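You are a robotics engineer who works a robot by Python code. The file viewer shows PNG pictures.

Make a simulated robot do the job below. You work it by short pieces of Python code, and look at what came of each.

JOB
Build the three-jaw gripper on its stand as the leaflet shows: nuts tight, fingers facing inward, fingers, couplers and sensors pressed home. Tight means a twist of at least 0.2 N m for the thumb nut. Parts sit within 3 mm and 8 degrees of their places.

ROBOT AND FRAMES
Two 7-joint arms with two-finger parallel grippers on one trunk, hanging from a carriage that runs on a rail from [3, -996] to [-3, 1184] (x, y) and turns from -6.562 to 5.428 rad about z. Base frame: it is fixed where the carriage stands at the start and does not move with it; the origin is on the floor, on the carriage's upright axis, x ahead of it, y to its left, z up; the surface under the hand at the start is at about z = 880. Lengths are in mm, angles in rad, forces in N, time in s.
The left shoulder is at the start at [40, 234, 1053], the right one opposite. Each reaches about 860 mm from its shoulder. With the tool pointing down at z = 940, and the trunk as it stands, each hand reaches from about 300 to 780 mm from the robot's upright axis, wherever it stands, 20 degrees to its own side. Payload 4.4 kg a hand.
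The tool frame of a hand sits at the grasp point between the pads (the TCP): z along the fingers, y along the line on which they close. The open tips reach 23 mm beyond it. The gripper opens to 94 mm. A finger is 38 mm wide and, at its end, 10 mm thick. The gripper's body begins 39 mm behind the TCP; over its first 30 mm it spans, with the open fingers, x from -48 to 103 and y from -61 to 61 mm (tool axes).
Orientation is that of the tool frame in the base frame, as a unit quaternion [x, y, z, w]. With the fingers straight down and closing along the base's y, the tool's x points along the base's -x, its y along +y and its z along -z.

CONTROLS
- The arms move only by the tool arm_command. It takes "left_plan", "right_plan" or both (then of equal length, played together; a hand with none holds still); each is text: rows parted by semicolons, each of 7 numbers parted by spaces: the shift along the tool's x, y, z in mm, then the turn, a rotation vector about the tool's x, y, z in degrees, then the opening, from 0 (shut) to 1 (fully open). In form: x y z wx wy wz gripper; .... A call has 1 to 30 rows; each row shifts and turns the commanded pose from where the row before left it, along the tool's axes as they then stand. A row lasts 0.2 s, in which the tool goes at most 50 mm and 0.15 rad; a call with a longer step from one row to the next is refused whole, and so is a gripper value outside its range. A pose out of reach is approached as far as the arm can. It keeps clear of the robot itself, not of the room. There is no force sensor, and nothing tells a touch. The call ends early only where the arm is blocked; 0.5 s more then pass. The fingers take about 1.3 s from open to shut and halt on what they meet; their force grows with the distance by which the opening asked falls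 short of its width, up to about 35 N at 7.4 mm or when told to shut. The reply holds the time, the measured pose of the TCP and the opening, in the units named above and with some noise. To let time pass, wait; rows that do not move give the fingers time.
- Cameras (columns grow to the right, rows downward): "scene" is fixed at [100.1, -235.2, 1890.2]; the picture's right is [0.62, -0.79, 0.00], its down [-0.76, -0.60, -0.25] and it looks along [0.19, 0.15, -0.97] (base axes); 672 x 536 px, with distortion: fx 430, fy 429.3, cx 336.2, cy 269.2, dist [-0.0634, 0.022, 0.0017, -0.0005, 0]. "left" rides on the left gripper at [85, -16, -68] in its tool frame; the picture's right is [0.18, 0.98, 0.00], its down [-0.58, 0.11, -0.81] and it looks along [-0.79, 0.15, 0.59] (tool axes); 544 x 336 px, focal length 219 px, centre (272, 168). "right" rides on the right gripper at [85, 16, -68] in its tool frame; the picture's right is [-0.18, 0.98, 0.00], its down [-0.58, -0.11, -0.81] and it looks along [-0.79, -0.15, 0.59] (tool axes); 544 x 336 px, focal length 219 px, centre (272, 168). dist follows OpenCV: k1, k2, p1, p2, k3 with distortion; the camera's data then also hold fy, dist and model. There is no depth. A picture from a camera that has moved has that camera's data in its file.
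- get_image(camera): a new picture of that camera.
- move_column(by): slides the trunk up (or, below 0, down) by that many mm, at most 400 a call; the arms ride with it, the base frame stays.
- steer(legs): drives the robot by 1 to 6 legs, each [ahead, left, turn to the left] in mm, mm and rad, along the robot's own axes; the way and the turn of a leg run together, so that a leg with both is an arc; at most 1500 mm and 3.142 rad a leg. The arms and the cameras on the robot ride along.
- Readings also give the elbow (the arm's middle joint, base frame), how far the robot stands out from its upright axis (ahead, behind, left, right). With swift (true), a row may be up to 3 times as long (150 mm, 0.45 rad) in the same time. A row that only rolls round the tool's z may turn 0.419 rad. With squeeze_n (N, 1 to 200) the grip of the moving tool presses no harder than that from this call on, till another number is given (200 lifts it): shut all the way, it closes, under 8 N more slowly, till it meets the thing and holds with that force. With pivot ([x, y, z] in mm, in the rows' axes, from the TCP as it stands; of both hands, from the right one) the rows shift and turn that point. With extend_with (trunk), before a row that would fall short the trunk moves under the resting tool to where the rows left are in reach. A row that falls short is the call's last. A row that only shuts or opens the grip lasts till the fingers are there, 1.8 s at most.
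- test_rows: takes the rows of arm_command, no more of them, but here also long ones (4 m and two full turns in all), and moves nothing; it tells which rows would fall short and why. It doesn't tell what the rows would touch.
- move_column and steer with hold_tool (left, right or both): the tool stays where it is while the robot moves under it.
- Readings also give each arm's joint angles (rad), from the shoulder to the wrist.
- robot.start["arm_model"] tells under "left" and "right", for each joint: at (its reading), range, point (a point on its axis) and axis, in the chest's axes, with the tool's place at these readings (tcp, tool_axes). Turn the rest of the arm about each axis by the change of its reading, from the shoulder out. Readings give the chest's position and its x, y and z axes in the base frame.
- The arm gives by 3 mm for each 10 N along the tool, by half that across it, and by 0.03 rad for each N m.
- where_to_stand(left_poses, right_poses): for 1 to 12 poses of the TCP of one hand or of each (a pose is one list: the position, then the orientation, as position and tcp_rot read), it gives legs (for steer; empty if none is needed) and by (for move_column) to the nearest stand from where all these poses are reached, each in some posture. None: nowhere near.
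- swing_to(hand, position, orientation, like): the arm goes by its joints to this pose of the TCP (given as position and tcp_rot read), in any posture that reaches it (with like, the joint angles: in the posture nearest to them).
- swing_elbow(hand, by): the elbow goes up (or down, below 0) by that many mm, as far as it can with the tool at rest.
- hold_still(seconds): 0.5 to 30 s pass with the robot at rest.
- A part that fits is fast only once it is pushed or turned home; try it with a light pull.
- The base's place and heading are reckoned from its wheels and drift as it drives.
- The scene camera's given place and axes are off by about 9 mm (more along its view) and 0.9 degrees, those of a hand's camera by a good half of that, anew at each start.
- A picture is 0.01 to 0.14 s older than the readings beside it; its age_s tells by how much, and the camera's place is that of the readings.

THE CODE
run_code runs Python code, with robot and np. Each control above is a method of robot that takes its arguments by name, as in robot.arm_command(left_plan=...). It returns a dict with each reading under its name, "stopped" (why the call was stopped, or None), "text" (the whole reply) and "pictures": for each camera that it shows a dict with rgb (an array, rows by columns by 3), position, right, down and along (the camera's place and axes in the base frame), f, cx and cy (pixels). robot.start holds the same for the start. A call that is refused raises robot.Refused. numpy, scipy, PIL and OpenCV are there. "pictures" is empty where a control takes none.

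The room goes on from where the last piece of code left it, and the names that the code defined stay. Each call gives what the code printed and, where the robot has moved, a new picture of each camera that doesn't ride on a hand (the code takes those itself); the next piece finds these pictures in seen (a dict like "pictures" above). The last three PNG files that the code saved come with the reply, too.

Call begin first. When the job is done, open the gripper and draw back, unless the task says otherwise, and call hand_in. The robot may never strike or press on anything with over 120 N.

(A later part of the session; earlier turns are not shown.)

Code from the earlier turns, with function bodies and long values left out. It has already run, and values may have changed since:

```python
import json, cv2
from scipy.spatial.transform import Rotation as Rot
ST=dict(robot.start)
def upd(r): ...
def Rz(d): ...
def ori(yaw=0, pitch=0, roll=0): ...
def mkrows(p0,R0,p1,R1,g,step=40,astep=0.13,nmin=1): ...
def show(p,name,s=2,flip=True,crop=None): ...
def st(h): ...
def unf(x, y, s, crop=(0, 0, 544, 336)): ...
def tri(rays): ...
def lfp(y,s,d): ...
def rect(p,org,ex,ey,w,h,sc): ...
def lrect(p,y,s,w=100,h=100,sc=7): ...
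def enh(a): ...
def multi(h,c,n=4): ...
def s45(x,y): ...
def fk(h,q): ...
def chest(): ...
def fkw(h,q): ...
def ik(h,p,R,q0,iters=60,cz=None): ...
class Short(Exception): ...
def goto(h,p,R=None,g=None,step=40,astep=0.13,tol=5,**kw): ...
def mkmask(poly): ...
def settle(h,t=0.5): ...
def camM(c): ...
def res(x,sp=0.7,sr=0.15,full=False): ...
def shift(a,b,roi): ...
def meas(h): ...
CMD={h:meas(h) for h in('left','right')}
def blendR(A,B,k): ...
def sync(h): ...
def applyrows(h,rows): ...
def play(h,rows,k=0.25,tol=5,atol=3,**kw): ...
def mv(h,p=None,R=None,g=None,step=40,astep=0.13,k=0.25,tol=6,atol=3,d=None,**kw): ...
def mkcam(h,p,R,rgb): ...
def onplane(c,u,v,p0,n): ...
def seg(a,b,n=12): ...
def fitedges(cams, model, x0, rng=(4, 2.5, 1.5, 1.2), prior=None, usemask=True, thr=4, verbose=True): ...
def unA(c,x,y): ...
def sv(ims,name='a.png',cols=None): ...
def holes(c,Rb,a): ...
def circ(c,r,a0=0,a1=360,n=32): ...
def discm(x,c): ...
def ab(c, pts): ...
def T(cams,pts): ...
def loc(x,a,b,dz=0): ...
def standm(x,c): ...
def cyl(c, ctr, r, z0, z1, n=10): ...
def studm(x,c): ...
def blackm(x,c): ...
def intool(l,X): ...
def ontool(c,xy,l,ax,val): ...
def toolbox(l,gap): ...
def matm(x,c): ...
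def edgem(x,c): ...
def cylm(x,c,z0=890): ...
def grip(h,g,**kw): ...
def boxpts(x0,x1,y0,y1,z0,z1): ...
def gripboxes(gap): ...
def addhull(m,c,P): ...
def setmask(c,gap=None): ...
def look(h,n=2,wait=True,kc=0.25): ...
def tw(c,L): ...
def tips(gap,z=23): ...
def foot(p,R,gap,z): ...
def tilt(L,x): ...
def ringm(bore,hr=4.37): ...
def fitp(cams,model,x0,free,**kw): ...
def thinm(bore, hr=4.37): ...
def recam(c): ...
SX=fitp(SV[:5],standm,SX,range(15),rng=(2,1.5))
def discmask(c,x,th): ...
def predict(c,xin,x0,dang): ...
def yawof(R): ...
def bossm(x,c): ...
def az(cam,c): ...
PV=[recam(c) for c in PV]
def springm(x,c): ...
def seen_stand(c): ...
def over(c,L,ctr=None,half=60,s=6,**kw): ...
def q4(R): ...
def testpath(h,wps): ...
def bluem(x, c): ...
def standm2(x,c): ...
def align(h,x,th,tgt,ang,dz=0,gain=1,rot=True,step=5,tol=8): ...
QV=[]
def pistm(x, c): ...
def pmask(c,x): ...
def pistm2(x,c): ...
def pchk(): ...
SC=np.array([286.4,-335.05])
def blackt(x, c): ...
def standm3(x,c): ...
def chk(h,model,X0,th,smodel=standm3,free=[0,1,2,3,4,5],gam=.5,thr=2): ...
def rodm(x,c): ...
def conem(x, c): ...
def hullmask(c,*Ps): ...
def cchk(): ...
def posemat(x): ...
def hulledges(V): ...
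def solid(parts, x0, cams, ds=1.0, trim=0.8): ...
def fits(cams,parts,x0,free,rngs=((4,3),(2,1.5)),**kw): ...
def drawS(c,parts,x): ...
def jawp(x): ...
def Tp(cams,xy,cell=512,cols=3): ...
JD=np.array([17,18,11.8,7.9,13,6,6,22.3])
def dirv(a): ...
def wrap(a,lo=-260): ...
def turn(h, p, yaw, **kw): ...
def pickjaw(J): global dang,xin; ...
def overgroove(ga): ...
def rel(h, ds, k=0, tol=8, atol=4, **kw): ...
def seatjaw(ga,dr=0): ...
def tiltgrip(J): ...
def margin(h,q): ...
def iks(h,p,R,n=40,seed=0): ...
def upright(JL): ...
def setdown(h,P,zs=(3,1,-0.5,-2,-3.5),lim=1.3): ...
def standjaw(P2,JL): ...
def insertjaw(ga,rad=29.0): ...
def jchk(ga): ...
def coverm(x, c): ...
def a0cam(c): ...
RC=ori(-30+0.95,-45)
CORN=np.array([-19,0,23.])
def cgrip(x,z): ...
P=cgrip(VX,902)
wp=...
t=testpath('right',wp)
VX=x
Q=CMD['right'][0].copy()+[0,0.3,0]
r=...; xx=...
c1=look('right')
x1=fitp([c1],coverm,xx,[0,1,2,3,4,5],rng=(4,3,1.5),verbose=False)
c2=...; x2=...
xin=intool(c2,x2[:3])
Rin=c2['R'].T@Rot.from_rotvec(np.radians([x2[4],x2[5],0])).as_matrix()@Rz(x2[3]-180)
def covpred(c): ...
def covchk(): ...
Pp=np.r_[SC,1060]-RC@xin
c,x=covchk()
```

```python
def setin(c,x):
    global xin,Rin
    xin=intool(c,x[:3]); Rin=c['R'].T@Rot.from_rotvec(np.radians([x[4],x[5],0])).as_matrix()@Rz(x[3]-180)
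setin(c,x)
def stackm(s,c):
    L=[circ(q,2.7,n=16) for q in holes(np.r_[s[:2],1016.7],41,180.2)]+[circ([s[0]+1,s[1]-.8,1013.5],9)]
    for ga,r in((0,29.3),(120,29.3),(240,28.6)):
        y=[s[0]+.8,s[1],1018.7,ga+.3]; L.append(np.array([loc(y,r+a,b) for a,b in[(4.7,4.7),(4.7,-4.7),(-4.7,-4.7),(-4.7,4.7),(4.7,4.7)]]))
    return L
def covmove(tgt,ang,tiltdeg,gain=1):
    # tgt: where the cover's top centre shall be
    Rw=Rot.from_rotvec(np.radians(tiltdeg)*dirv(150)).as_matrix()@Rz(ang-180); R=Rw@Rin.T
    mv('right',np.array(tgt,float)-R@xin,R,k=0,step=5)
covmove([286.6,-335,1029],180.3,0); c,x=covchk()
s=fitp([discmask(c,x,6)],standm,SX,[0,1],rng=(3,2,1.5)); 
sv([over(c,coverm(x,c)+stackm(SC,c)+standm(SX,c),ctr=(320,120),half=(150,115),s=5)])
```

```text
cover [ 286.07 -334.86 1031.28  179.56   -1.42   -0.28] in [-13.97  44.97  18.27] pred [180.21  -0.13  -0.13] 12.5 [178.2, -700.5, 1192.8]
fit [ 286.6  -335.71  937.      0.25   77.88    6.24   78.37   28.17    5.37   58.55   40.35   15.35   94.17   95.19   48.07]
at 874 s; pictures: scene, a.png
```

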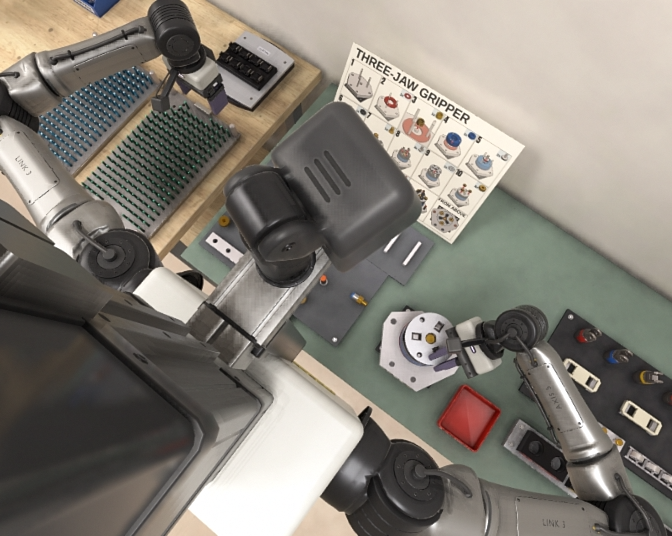

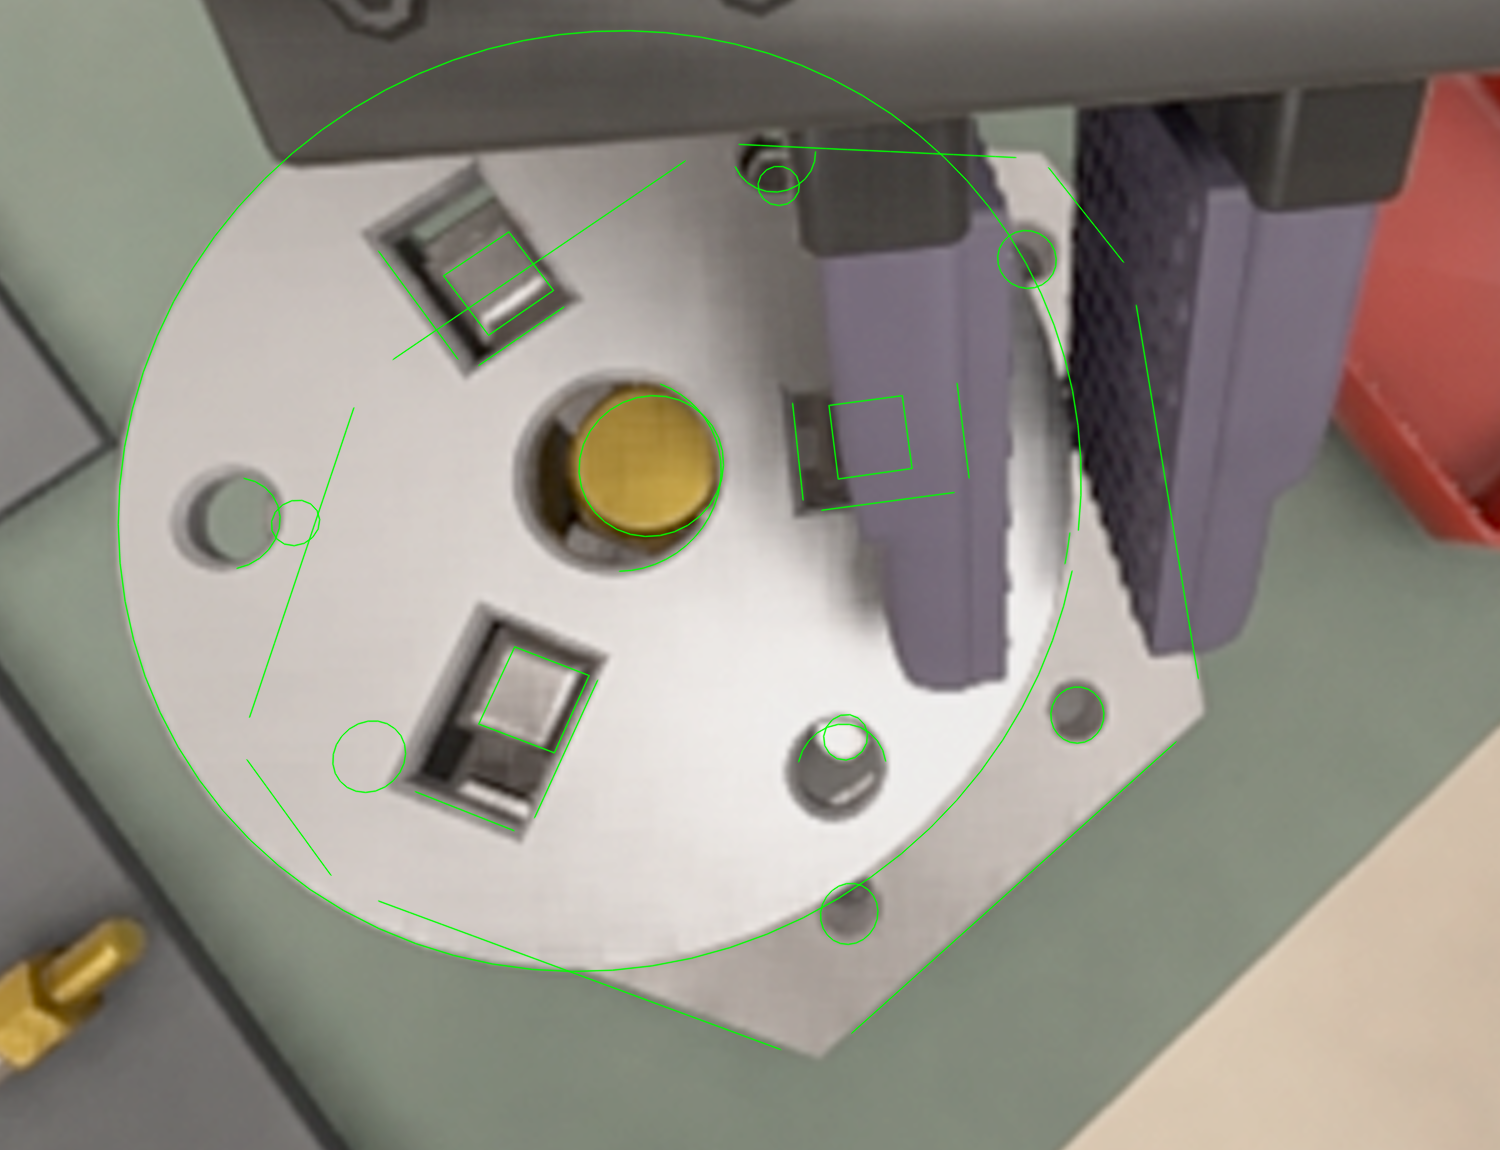

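```python
xin=(xin+intool(c,x[:3]))/2
Rb=Rin.copy(); xb=xin.copy(); setin(c,x); Rin=blendR(Rb,Rin,0.5); xin=xb
T0=np.array([286.8,-335.1,0])+0.5*dirv(60); ims=[]
for z in(1027,1024,1022.3,1020.8,1019.3):
    covmove(T0+[0,0,z],180.3,5); c,x=covchk(); r=c['tcp'][2]-CMD['right'][0][2]; print(z,'res %.1f'%r,c['tcp']-CMD['right'][0])
    ims.append(over(c,coverm(x,c)+stackm(SC,c),ctr=(335,125),half=(110,100),s=3.6))
    if r>1.4: break
sv([ims[0],over(c,None,ctr=(335,125),half=(110,100),s=3.6)])
```

```text
cover [ 287.78 -334.34 1026.75  179.55   -2.69    2.75] in [-15.2   44.74  18.62] pred [180.41  -4.4    2.36] 12.5 [190.9, -691.7, 1189.0]
1027 res 0.1 [0.55 1.01 0.12]
cover [ 286.29 -334.69 1024.85  179.62   -3.44    2.61] in [-15.15  44.97  18.78] pred [180.36  -4.41   2.44] 12.5 [188.7, -695.2, 1186.8]
1024 res 1.3 [-0.92  0.41  1.35]
cover [ 286.9  -334.07 1022.23  179.86   -2.83    2.82] in [-15.29  44.84  18.68] pred [180.47  -4.41   2.39] 12.5 [188.1, -691.1, 1186.9]
1022.3 res 0.4 [-0.33  1.18  0.42]
cover [ 287.36 -333.88 1021.41  180.87   -4.19    3.22] in [-15.12  45.61  18.74] pred [180.41  -4.21   2.42] 12.5 [188.0, -692.9, 1187.6]
1020.8 res 1.0 [-0.14  0.55  0.96]
cover [ 286.7  -332.93 1021.48  180.34   -4.73    2.85] in [-14.99  45.87  18.99] pred [180.47  -4.03   2.46] 12.5 [189.4, -689.8, 1182.0]
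1019.3 res 2.5 [-0.65  1.04  2.53]
at 879 s; pictures: scene, a.png
```

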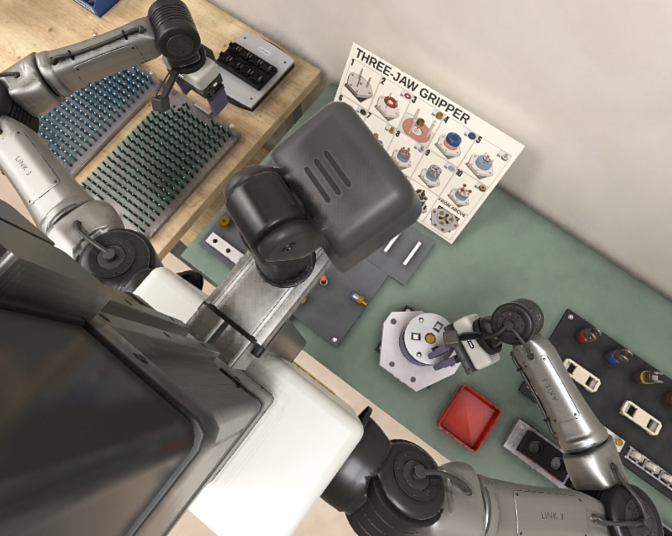

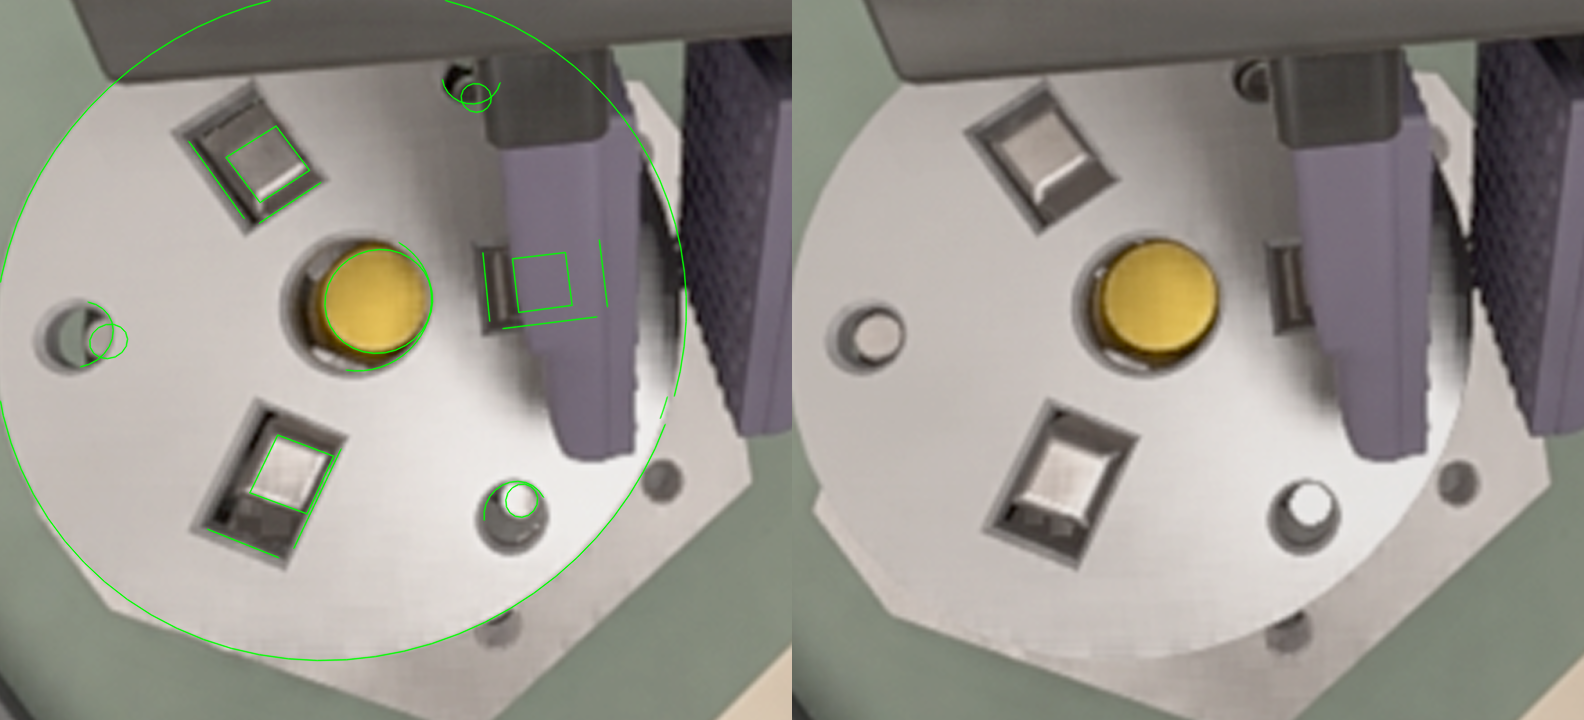

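```python
mv('right',d=[-0.1,-0.6,2.0],k=0); c,x=covchk(); print(grip('right',0.2)); c1=look('right')
mv('right',d=[0,0,30],k=0,step=6); mv('right',[300,-345,1090],ori(-30,-15),g=0.8); a1=look('right',3); mv('right',[290,-340,1070],ori(45,-10)); a2=look('right',3)
x=fitp([a1,a2],coverm,np.r_[286.6,-335,1002,180.3,0,0,VX[6:]],range(6),rng=(4,3,1.5))
sv([over(c1,None,ctr=(335,125),half=(90,90),s=3)]+[over(c,coverm(x,c),ctr=x[:3],half=90,s=3) for c in (a1,a2)])
```

```text
cover [ 287.04 -333.81 1021.9   180.28   -5.42    2.99] in [-14.81  45.86  18.76] pred [180.43  -4.38   2.42] 12.5 [189.0, -694.7, 1185.8]
18.4
fit [ 286.92 -335.39 1002.5   179.92    0.23   -1.29   52.24   10.77    4.86   19.46   38.62    6.99    5.28]
at 887 s; pictures: scene, a.png
```

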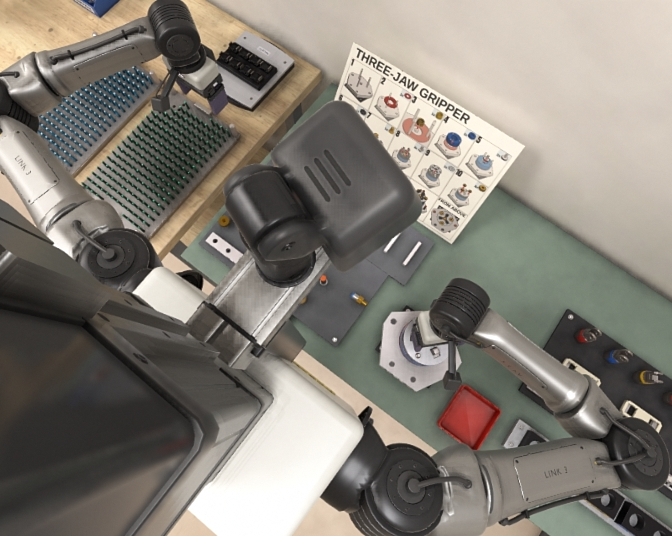

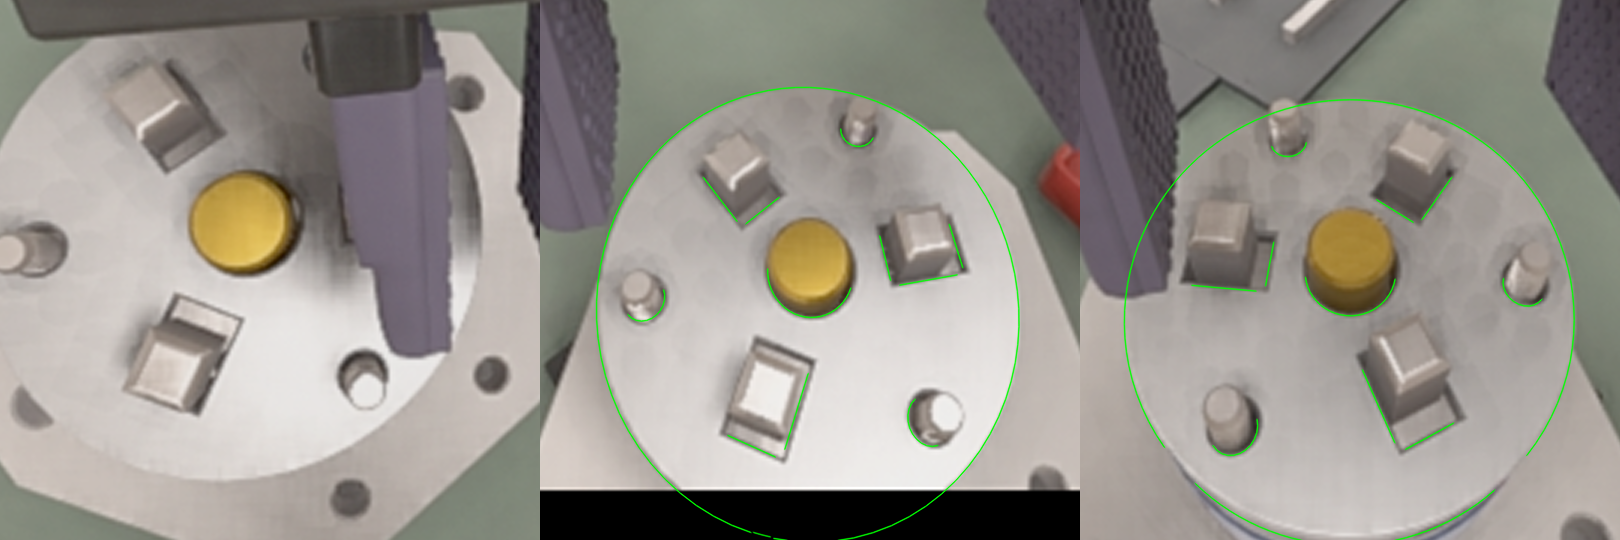

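```python
mv('right',[330,-380,1110],ori(20,0))
r=upd(robot.move_column(by=140,hold_tool='both')); sync('left'); sync('right'); print(r['chest position'],r['stopped']); st('right')
AV=[]
for p,yw,pt in[([290,-340,1068],55,-8),([285,-335,1068],-10,-8),([290,-330,1068],-70,-8),([295,-335,1068],-140,-8),([295,-335,1068],-200,-8)]:
    mv('right',p,ori(yw,pt),g=1); AV.append(look('right',3))
CV=fitp(AV,coverm,np.r_[286.6,-335,1002,180.3,0,0,VX[6:]],range(6),rng=(3,1.5))
def postp(x): return [jawp(x)[1]+np.where(jawp(x)[1][:,2:]<1,[0,0,7.],[0,0,0.])]
POST={}
for ga in(0,120,240):
    x=fits(AV,postp,np.r_[CV[:2]+29*dirv(ga)[:2],996.4,ga,0,0,JD],[0,1,2,3],rngs=((3,2),(1.5,1.2)),thr=3,verbose=False); POST[ga]=x; print(ga,x[:4],'radial',(x[:2]-SC)@dirv(ga)[:2],(x[:2]-SC)@dirv(ga+90)[:2])
mv('right',[380,-335,1075],ori(-180,10)); mv('right',[385,-335,1035],ori(-180,25)); sd=look('right',3)
sv([over(c,coverm(CV,c)+sum([drawS(c,postp,POST[g]) for g in POST],[]),ctr=CV[:3],half=75,s=3.5) for c in AV[:5]]+[over(sd,None,ctr=CV[:3]-[0,0,20],half=75,s=3.5,gam=.55)],cols=3)
```

```text
[1.7, -137.8, 1449.8] None
right [ 329.  -378.9 1109.6] z [ 0.  0. -1.] y [-0.34  0.94  0.  ] gap 75.1 q [0.922, 1.04, -1.452, 2.32, -2.114, 1.464, -2.213] el [209.0, -680.5, 1323.9]
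fit [ 286.72 -335.72 1002.54  180.32   -0.15   -0.64   52.24   10.77    4.86   19.46   38.62    6.99    5.28]
0 [ 316.83 -335.12  996.98    0.57] radial 30.42547972367123 -0.0724135966063936
120 [ 272.43 -309.68  995.9   120.16] radial 28.96228056587093 -0.5858234023211796
240 [ 273.96 -359.79  995.19  237.24] radial 27.646723230621706 1.6022821450462355
at 907 s; pictures: scene, a.png
```

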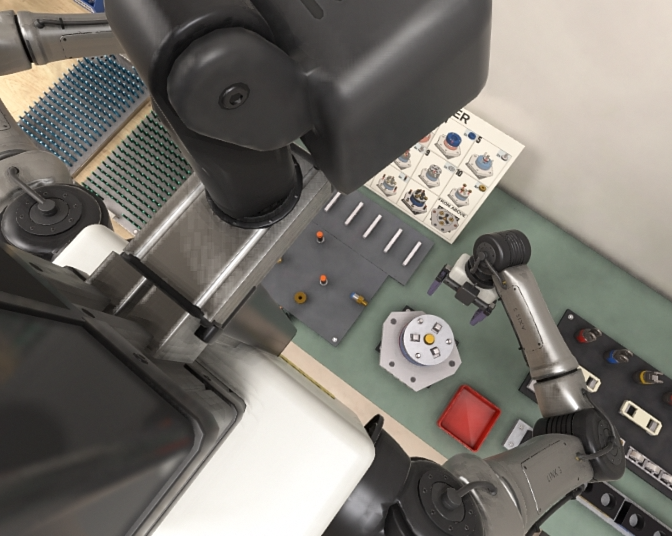

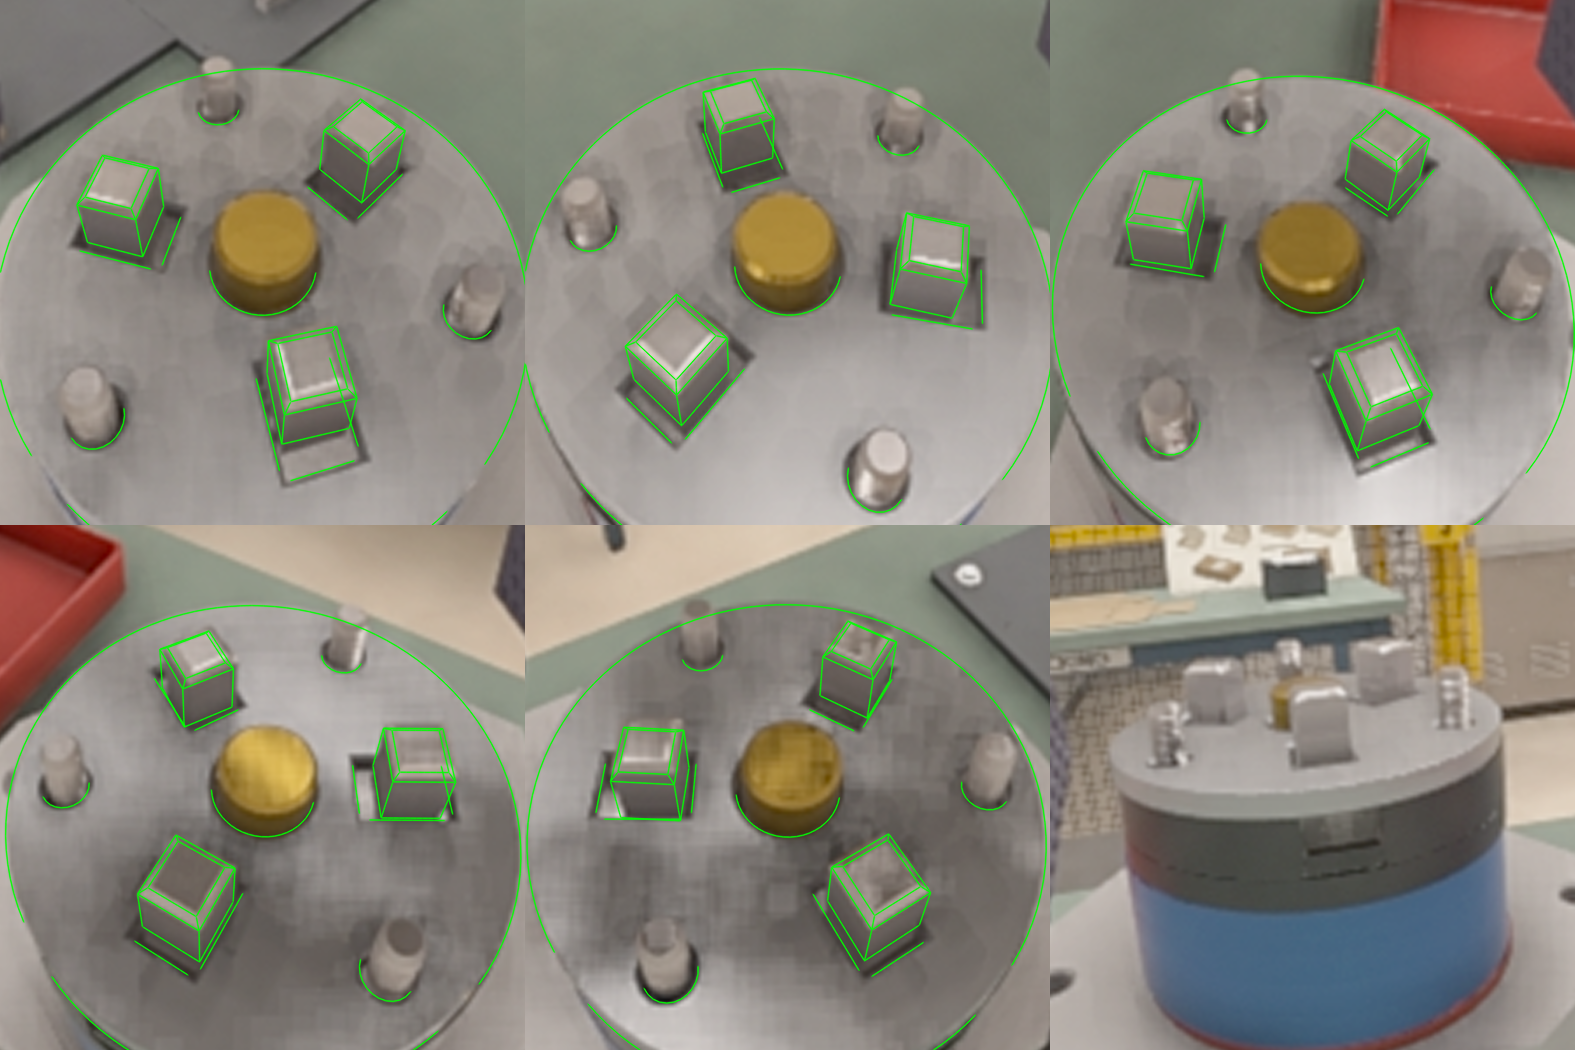

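```python
mv('right',[385,-335,1085],ori(-180,0)); turn('right',[260,-130,1070],0,g=0.6); mv('right',[203,-50,985],ori(0,-5)); n1=look('right',3); st('right')
mv('right',[208,-55,975],ori(60,0)); n2=look('right',3)
def nutm(x,c):
    # cx cy ztop R h rhole
    a=az(c,x); return [circ(x[:3],x[3]-.5,a+100,a+260,24),circ([x[0],x[1],x[2]-x[4]+.5],x[3],a-65,a+65,20),circ(x[:3],x[5],a-80,a+80,12)]+cyl(c,x,x[3],x[2]-x[4]+2,x[2]-2,5)
NC=fitp([n1,n2,PV[2],PV[3],PV[4],PV[8]],nutm,[208,-50,903,13.5,14,4.3],range(6),rng=(3,2,1.5))
NA=fitp(QV[:3],nutm,np.r_[245,219.4,NC[2:]],range(3),rng=(3,2,1.5))
print(T([PV[2],PV[8]],[(1152,297),(1181,872)]))
sv([over(c,nutm(NC,c),half=28,s=9) for c in (n1,n2,PV[2])]+[over(c,None,ctr=NC[:3]-[0,0,6],half=28,s=9) for c in (n1,n2,PV[2])],cols=3)
```

```text
right [202.5 -51.5 985.9] z [-0.09  0.   -1.  ] y [ 0.  1. -0.] gap 55.8 q [0.88, 0.028, -1.929, 1.838, -2.258, 1.429, -1.175] el [320.3, -357.0, 1203.2]
fit [207.62 -50.08 905.12  13.37  10.85   4.62]
fit [245.77 219.9  906.02  13.37  10.85   4.62]
(array([144.99,  56.78, 897.21]), [0.11916294847644912, 0.11916294847630989])
at 919 s; pictures: scene, a.png
```

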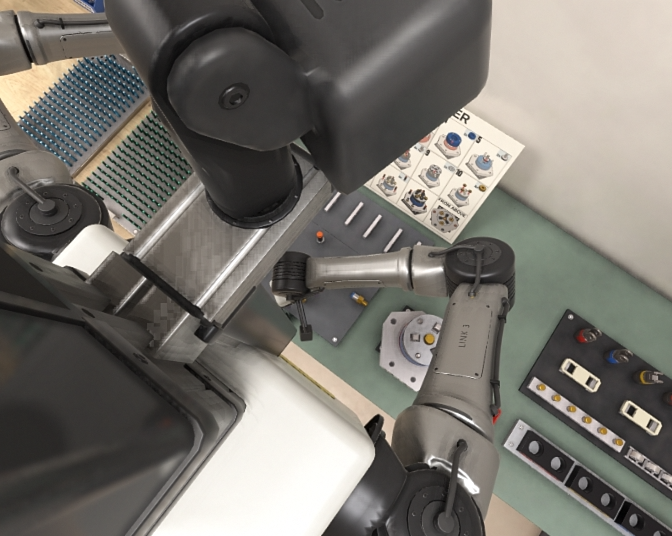

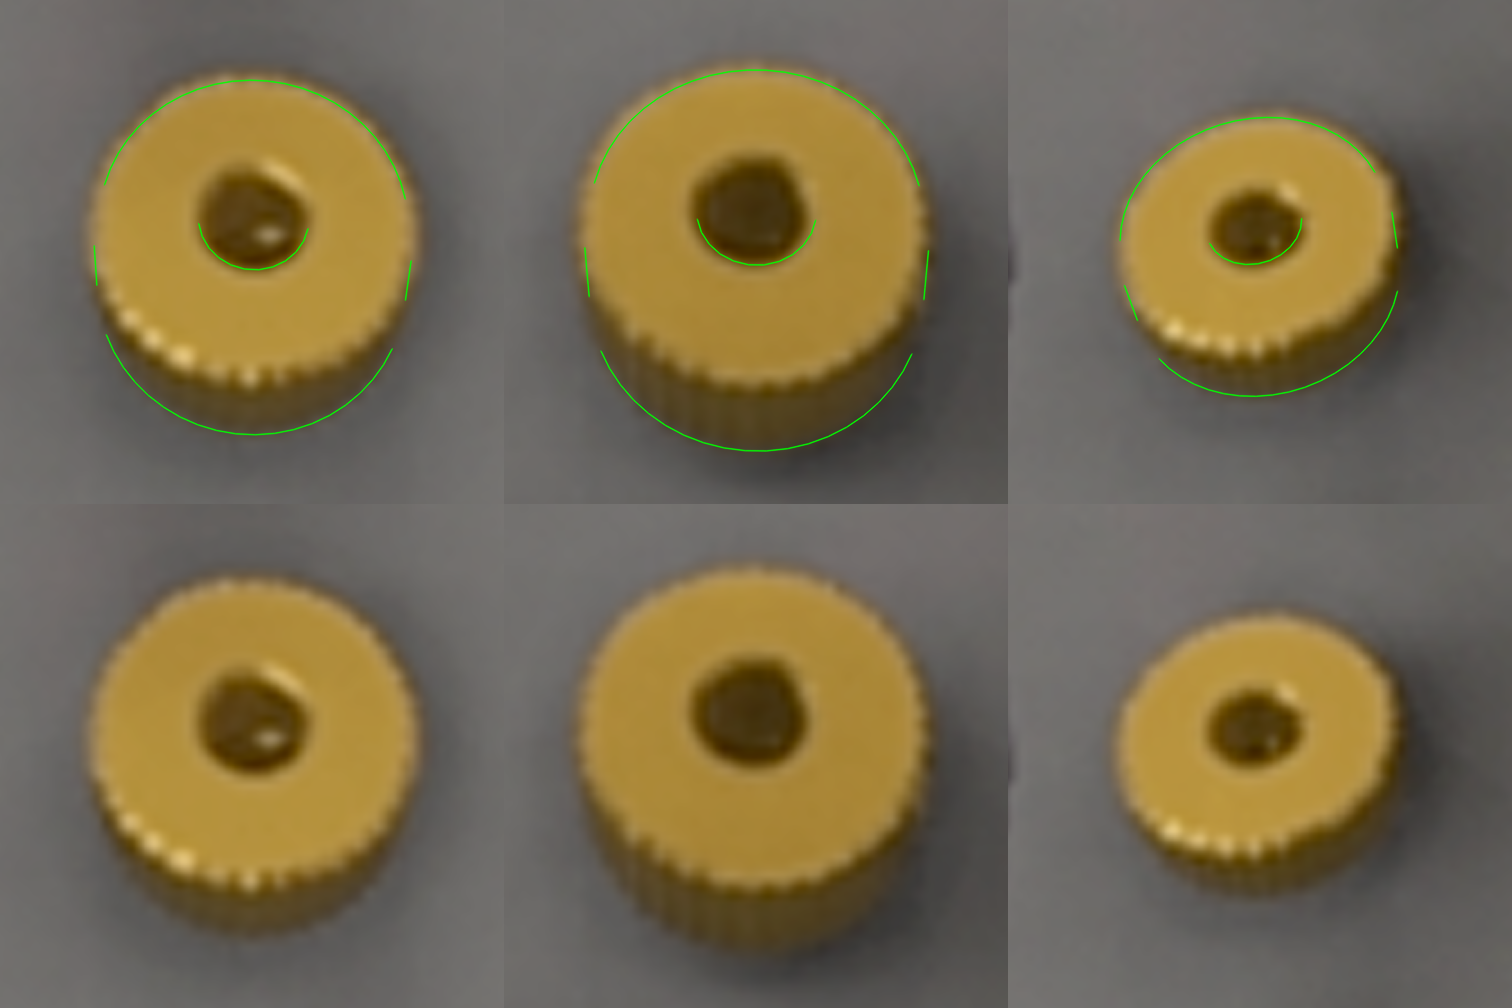

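```python
def picknut(h,N,yw,depth=9):
    global xin
    mv(h,[N[0],N[1],N[2]+75],ori(yw),g=0.4); mv(h,[N[0],N[1],N[2]+33],step=15)
    for i in range(2):
        c=look(h); x=fitp([c],nutm,N,[0,1],rng=(3,2,1.5),verbose=False); e=x[:2]-c['tcp'][:2]; print(e)
        if i==0: mv(h,d=[e[0]*.7,e[1]*.7,N[2]-depth+23-CMD[h][0][2]],k=0,step=6)
        elif abs(e@c['R'][:2,0])>0.8: mv(h,d=[e[0]*.7,e[1]*.7,0],k=0); c=look(h); x=fitp([c],nutm,N,[0,1],rng=(3,2,1.5),verbose=False)
    xin=intool(c,x[:3]); xin[1]=0; print(grip(h,0,squeeze_n=200)); mv(h,d=[0,0,25],k=0,step=8); c2=look(h)
    x=fitp([c2],nutm,np.r_[c2['tcp']+c2['R']@xin,N[3:]],[0,1],rng=(2,1.5),verbose=False); xin=intool(c2,x[:3]); print(xin,c2['gap'])
    return over(c2,nutm(x,c2),half=55,s=6)
def studs_seen(c,extra=()):
    def m(x,c):
        L=[]
        for hh in holes(np.r_[x[:2],1016.8],41.05,180.2):
            L+=cyl(c,hh,3.9,1004,1014,8); a=az(c,hh); L.append(circ(hh,2.9,a+115,a+245,8))
        return L+coverm(np.r_[x[:2]+CV[:2]-SC,CV[2:4],0,0,CV[6:]],c)[:2]
    s=fitp([hullmask(c,*extra)],m,SC,[0,1],rng=(3,2,1.5),verbose=False); return s,m(s,c)
UX3=fitp(AV,lambda x,c:sum([cyl(c,hh,3.9,1004,1014,8)+[circ(hh,2.9,az(c,hh)+115,az(c,hh)+245,8)] for hh in holes(x,x[4],x[3])],[]),np.r_[SC,1016.8,180.2,41.05],range(5),rng=(2,1.5))
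SC=(SC+UX3[:2])/2; print(SC)
def studpos(a): return np.r_[SC,0]+41.05*dirv(a+.2)
def nchk(h,a):
    c=look(h); x=fitp([c],nutm,np.r_[c['tcp']+c['R']@xin,NC[3:]],[0,1],rng=(2,1.5),verbose=False)
    s,L=studs_seen(c,[np.vstack([circ(x[:3],14.5),circ(x[:3]-[0,0,12],14.5),circ(x[:3]-[0,0,17],9)])]); e=x[:2]-(studpos(a)[:2]-SC+s)
    print('nut',x[:3],'in',intool(c,x[:3]),'err',e,'stand',s,'res',c['tcp']-CMD[h][0],c['gap'])
    return c,x,e,over(c,nutm(x,c)+L,ctr=x[:3]-[0,0,10],half=55,s=6)
i0=picknut('right',NC,60)
mv('right',d=[0,0,80],step=25); mv('right',[260,-230,1085],step=30); P=studpos(300)-CMD['right'][1]@[xin[0],xin[1],0]
mv('right',[P[0],P[1],1085],step=30); mv('right',[P[0],P[1],1016.8+16.5+7+xin[2]],step=12); c,x,e,i1=nchk('right',300); st('right'); sv([i0,i1])
```

```text
fit [ 286.79 -335.61 1016.88  180.24   41.23]
[ 286.6  -335.33]
[-0.61  0.57]
[-0.23 -0.16]
25.6
[ 0.2   0.18 14.59] 25.6
nut [ 306.82 -370.46 1041.54] in [ 0.16  0.15 14.59] err [-0.61  0.1 ] stand [ 286.78 -335.09] res [-0.48  0.08  0.86] 25.6
right [ 307.3 -370.1 1056.3] z [-0.  0. -1.] y [-0.86  0.5   0.  ] gap 25.6 q [1.443, 0.862, -2.288, 2.267, -2.227, 1.044, -2.578] el [295.1, -644.2, 1398.6]
at 931 s; pictures: scene, a.png
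```

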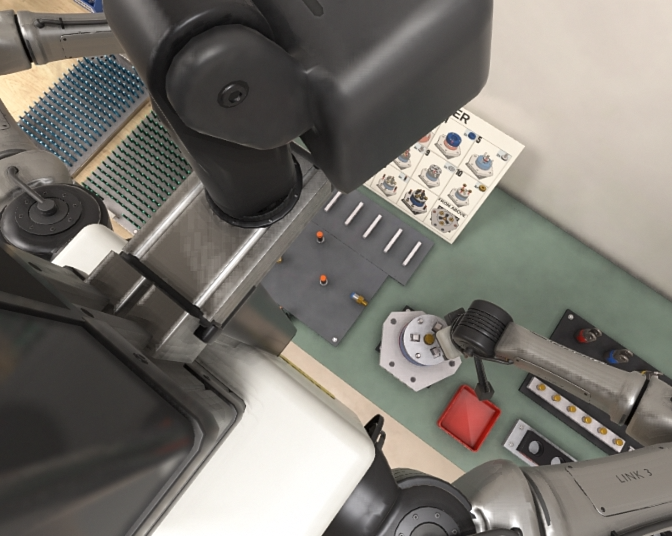

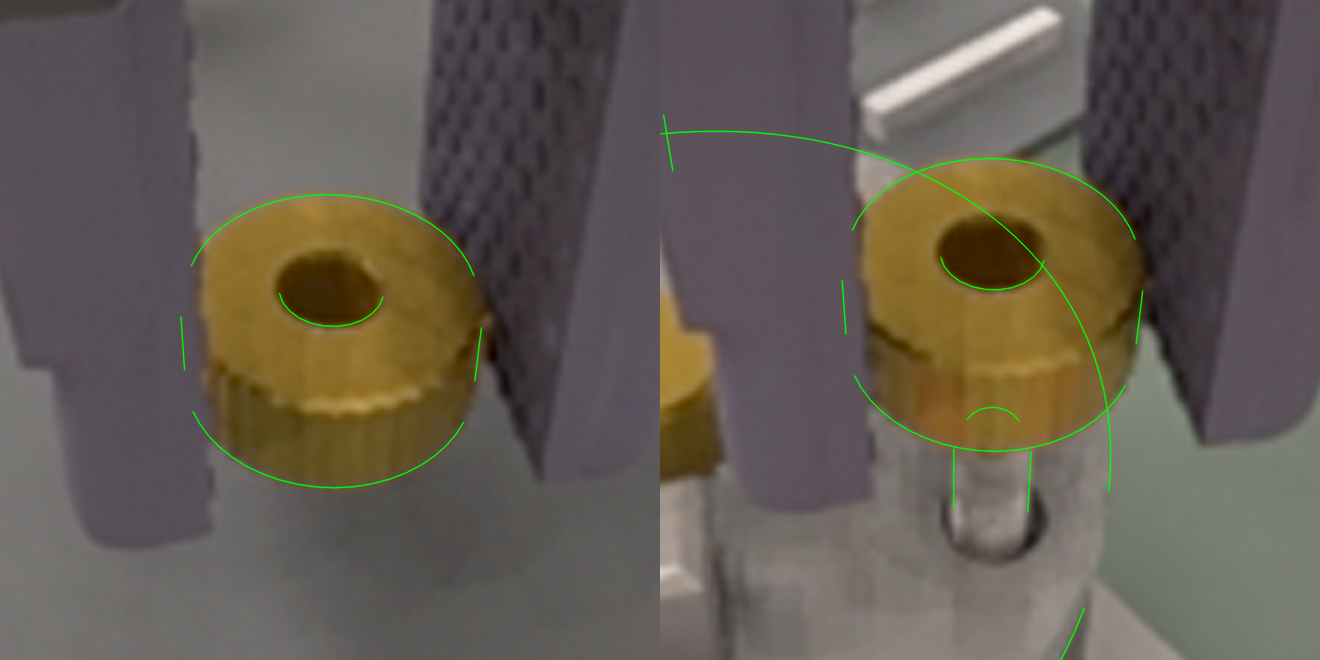

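```python
mv('right',d=[0.4,0,-6],k=0,step=3); c,x,e,i1=nchk('right',300)
if np.linalg.norm(e)>0.7: mv('right',d=np.r_[-e*.6,0],k=0); c,x,e,i1=nchk('right',300)
for i in range(9):
    mv('right',d=[0,0,-2],k=0,step=2,tol=8); c,x,e,im=nchk('right',300)
    if c['tcp'][2]-CMD['right'][0][2]>2: break
sv([i1,im])
```

```text
nut [ 307.4  -371.1  1035.67] in [ 0.17  0.19 14.59] err [ 0.44 -0.13] stand [ 286.31 -335.49] res [-0.27 -0.58  1.  ] 25.6
nut [ 307.16 -371.2  1033.99] in [ 0.22  0.23 14.59] err [ 0.41 -0.17] stand [ 286.1  -335.55] res [-0.45 -0.65  1.31] 25.6
nut [ 307.36 -370.32 1031.85] in [ 0.31  0.23 14.59] err [ 0.21 -0.24] stand [ 286.5  -334.61] res [-0.2   0.3   1.18] 25.6
nut [ 307.06 -370.57 1029.43] in [ 0.37  0.26 14.59] err [0.42 0.15] stand [ 285.98 -335.25] res [-0.4   0.09  0.76] 25.6
nut [ 307.82 -370.44 1027.31] in [ 0.39  0.26 14.59] err [0.13 0.15] stand [ 287.04 -335.11] res [0.34 0.25 0.64] 25.6
nut [ 307.46 -370.24 1024.9 ] in [ 0.38  0.21 14.59] err [-0.09  0.13] stand [ 286.9  -334.89] res [-0.07  0.46  0.23] 25.6
nut [ 307.05 -371.07 1023.47] in [ 0.5   0.21 14.59] err [-0.32 -0.18] stand [ 286.72 -335.41] res [-0.38 -0.3   0.79] 25.6
nut [ 307.08 -371.01 1023.8 ] in [ 0.49  0.24 14.59] err [-0.44 -0.36] stand [ 286.87 -335.17] res [-0.32 -0.25  3.12] 25.6
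at 939 s; pictures: scene, a.png
```

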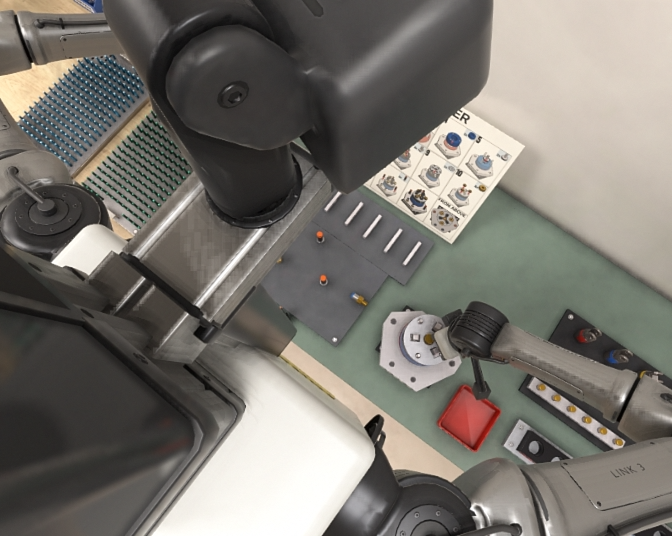

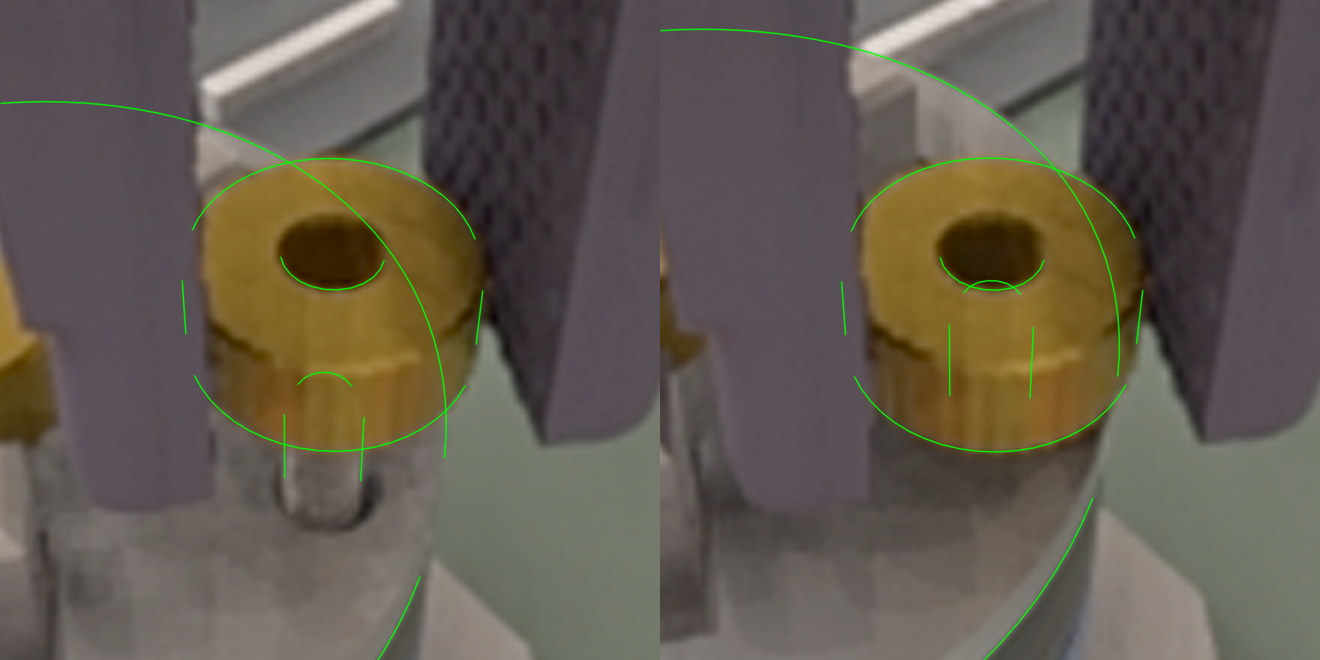

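```python
def polydist(A,B):
    def pts(P): return np.vstack([np.linspace(P[i],P[(i+1)%len(P)],40) for i in range(len(P))])
    a,b=pts(A),pts(B); d=np.linalg.norm(a[:,None]-b[None],axis=2).min()
    ins=any(cv2.pointPolygonTest(B.astype(np.float32),tuple(map(float,p)),False)>0 for p in a)
    return -1 if ins else d
def nutclear(psi,d,gap,rad=29.5):
    obs=[(np.array([[rad+a,b,0] for a,b in[(-6,-6),(6,-6),(6,6),(-6,6)]])@Rz(s*60).T)[:,:2] for s in(1,-1)]+[circ([0,0,0],10,n=17)[:-1,:2]]
    F=[(np.array([[d-19,s*gap/2,0],[d+19,s*gap/2,0],[d+19,s*(gap/2+10),0],[d-19,s*(gap/2+10),0]])@Rz(psi).T)[:,:2]+[41.05,0] for s in(1,-1)]
    return min(polydist(f,o) for f in F for o in obs)
for d in(0,6,10,13):
    for gap in(26,32): print(d,gap,' '.join('%d:%.1f'%(p,nutclear(p,d,gap)) for p in(0,15,30,45,55,60,65,70,75,80,90,120,150,180)))
```

```text
0 26 0:1.6 15:0.2 30:4.1 45:1.9 55:1.7 60:2.6 65:4.2 70:3.6 75:2.4 80:1.4 90:0.2 120:2.6 150:4.1 180:1.6
0 32 0:0.1 15:-1.0 30:1.1 45:0.6 55:-1.0 60:-1.0 65:1.2 70:0.7 75:-1.0 80:-1.0 90:-1.0 120:-1.0 150:1.1 180:0.1
6 26 0:6.8 15:4.1 30:4.1 45:6.3 55:5.2 60:4.6 65:5.0 70:3.5 75:1.7 80:-1.0 90:-1.0 120:2.2 150:0.6 180:-1.0
6 32 0:5.4 15:2.0 30:1.1 45:3.3 55:3.1 60:2.3 65:2.1 70:0.6 75:-1.0 80:-1.0 90:-1.0 120:-1.0 150:0.6 180:-1.0
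10 26 0:10.3 15:6.9 30:5.1 45:6.3 55:6.7 60:6.6 65:5.1 70:3.5 75:1.7 80:-1.0 90:-1.0 120:-1.0 150:-1.0 180:-1.0
10 32 0:9.3 15:4.8 30:2.5 45:3.3 55:3.7 60:3.6 65:2.1 70:0.6 75:-1.0 80:-1.0 90:-1.0 120:-1.0 150:-1.0 180:-1.0
13 26 0:13.0 15:9.0 30:6.6 45:6.3 55:6.7 60:6.6 65:5.1 70:3.5 75:1.7 80:-1.0 90:-1.0 120:-1.0 150:-1.0 180:-1.0
13 32 0:12.2 15:6.9 30:4.0 45:3.3 55:3.7 60:3.6 65:2.1 70:0.6 75:-1.0 80:-1.0 90:-1.0 120:-1.0 150:-1.0 180:-1.0
at 939 s; pictures: none, as the robot has not moved
```

```python
GO=32.5/94
def npose(a,psi,side,z):
    # side=+1: camera outward, -1: camera inward
    yw=wrap(a+.2+(180 if side>0 else 0),-200)+psi
    return np.r_[(studpos(a)+10*dirv(a+.2+psi))[:2],z],ori(yw)
def arcrows(h,a,side,ps0,ps1,z0,z1,g):
    n=int(np.ceil(abs(ps1-ps0)/8.3)); p,R=CMD[h]; rows=[]
    for i in range(1,n+1):
        p1,R1=npose(a,ps0+(ps1-ps0)*i/n,side,z0+(z1-z0)*i/n); rows+=mkrows(p,R,p1,R1,g,45,0.1495); p,R=p1,R1
    return rows
def nutz(h,a,z0):
    c=look(h,3); S=studpos(a)
    hull=[np.vstack([circ(np.r_[studpos(b)[:2],1025],15),circ(np.r_[studpos(b)[:2],1005],15)]) for b in NUTS]+[np.vstack([circ(np.r_[POST[g][:2],1019],9),circ(np.r_[POST[g][:2],1002],9)]) for g in POST]
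    s,L=studs_seen(c,hull); S=S+np.r_[s-SC,0]
    x=fitp([c],nutm,np.r_[S[:2],z0,NC[3:]],[2],rng=(3,2,1.5),verbose=False)
    return c,x,over(c,nutm(x,c)+L,ctr=x[:3]-[0,0,8],half=55,s=5)
def stroke(h,a,side,ztop,press=0.8,pitch=1.25):
    z=ztop-8+23
    mv(h,*npose(a,62,side,z),k=0,g=GO); grip(h,0,squeeze_n=200)
    play(h,arcrows(h,a,side,62,-62,z-press,z-press-pitch*124/360,0),k=0,tol=8,atol=5)
    pm,Rm=meas(h); lag=np.degrees(Rot.from_matrix(Rm@CMD[h][1].T).as_rotvec()[2]); res=pm-CMD[h][0]; gap=ST[h+'_finger_gap']
    grip(h,GO); z1=CMD[h][0][2]
    play(h,arcrows(h,a,side,-62,0,z1,z,GO),k=0.1,tol=8); c,x,im=nutz(h,a,ztop)
    play(h,arcrows(h,a,side,0,62,z,z,GO),k=0.1,tol=8)
    print('lag %.2f'%lag,'res',res,'gap',gap,'nut top %.2f'%x[2]); return x[2],lag,im
NUTS=[300]
mv('right',d=[0,0,2],k=0); grip('right',GO); mv('right',d=[0,0,22],k=0,step=8)
p,R=npose(300,0,-1,1062); turn('right',p,-59.8); mv('right',*npose(300,0,-1,1038.6),step=6); c,x,i0=nutz('right',300,1023.6); print(x)
play('right',arcrows('right',300,-1,0,62,1038.6,1038.6,GO),k=0.1)
z,lag,i1=stroke('right',300,-1,1023.6,1.3); z,lag,i2=stroke('right',300,-1,1023.4,1.3); sv([i0,i1,i2])
```

```text
[ 306.61 -370.84 1023.53   13.37   10.85    4.62]
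lag 0.21 res [-0.61 -0.12  2.14] gap 25.7 nut top 1023.14
lag 0.21 res [-0.31  0.55  2.42] gap 25.6 nut top 1023.06
at 969 s; pictures: scene, a.png
```

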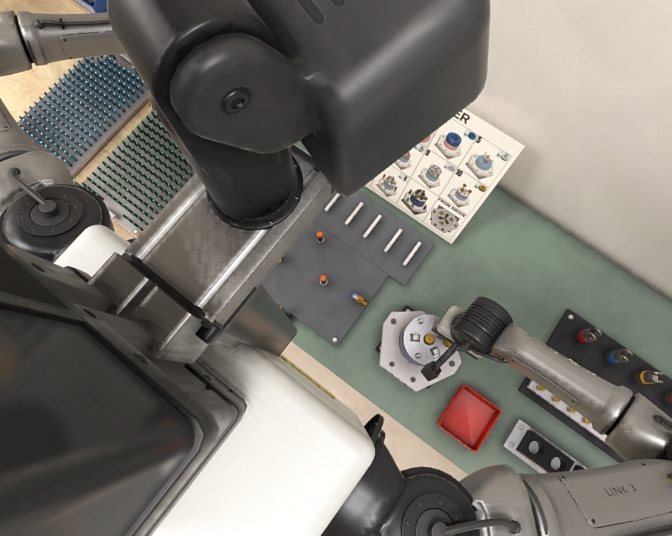

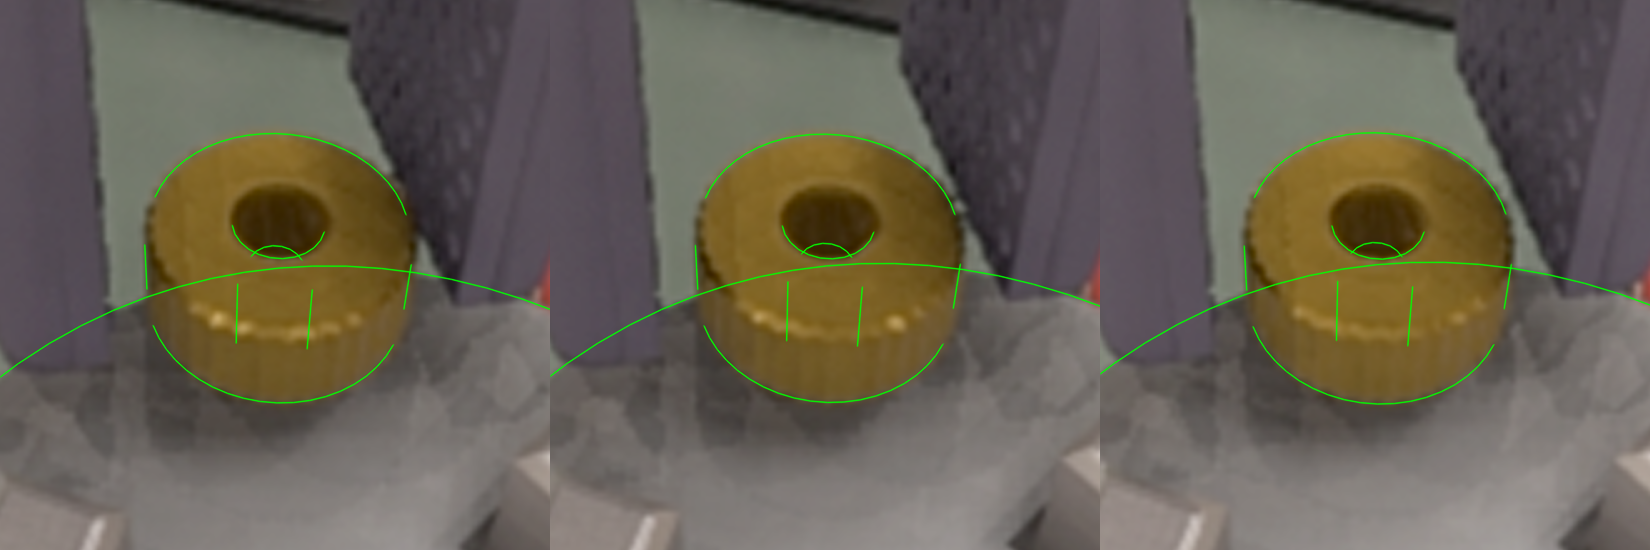

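```python
import inspect
c=look('right',1)
from PIL import Image
Image.fromarray(c['rgb']).resize((1088,672),Image.LANCZOS).save('a.png')
print(c['tcp'],c['gap'])
```

```text
[ 316.77 -370.46 1039.55] 32.7
at 970 s; pictures: scene, a.png
```

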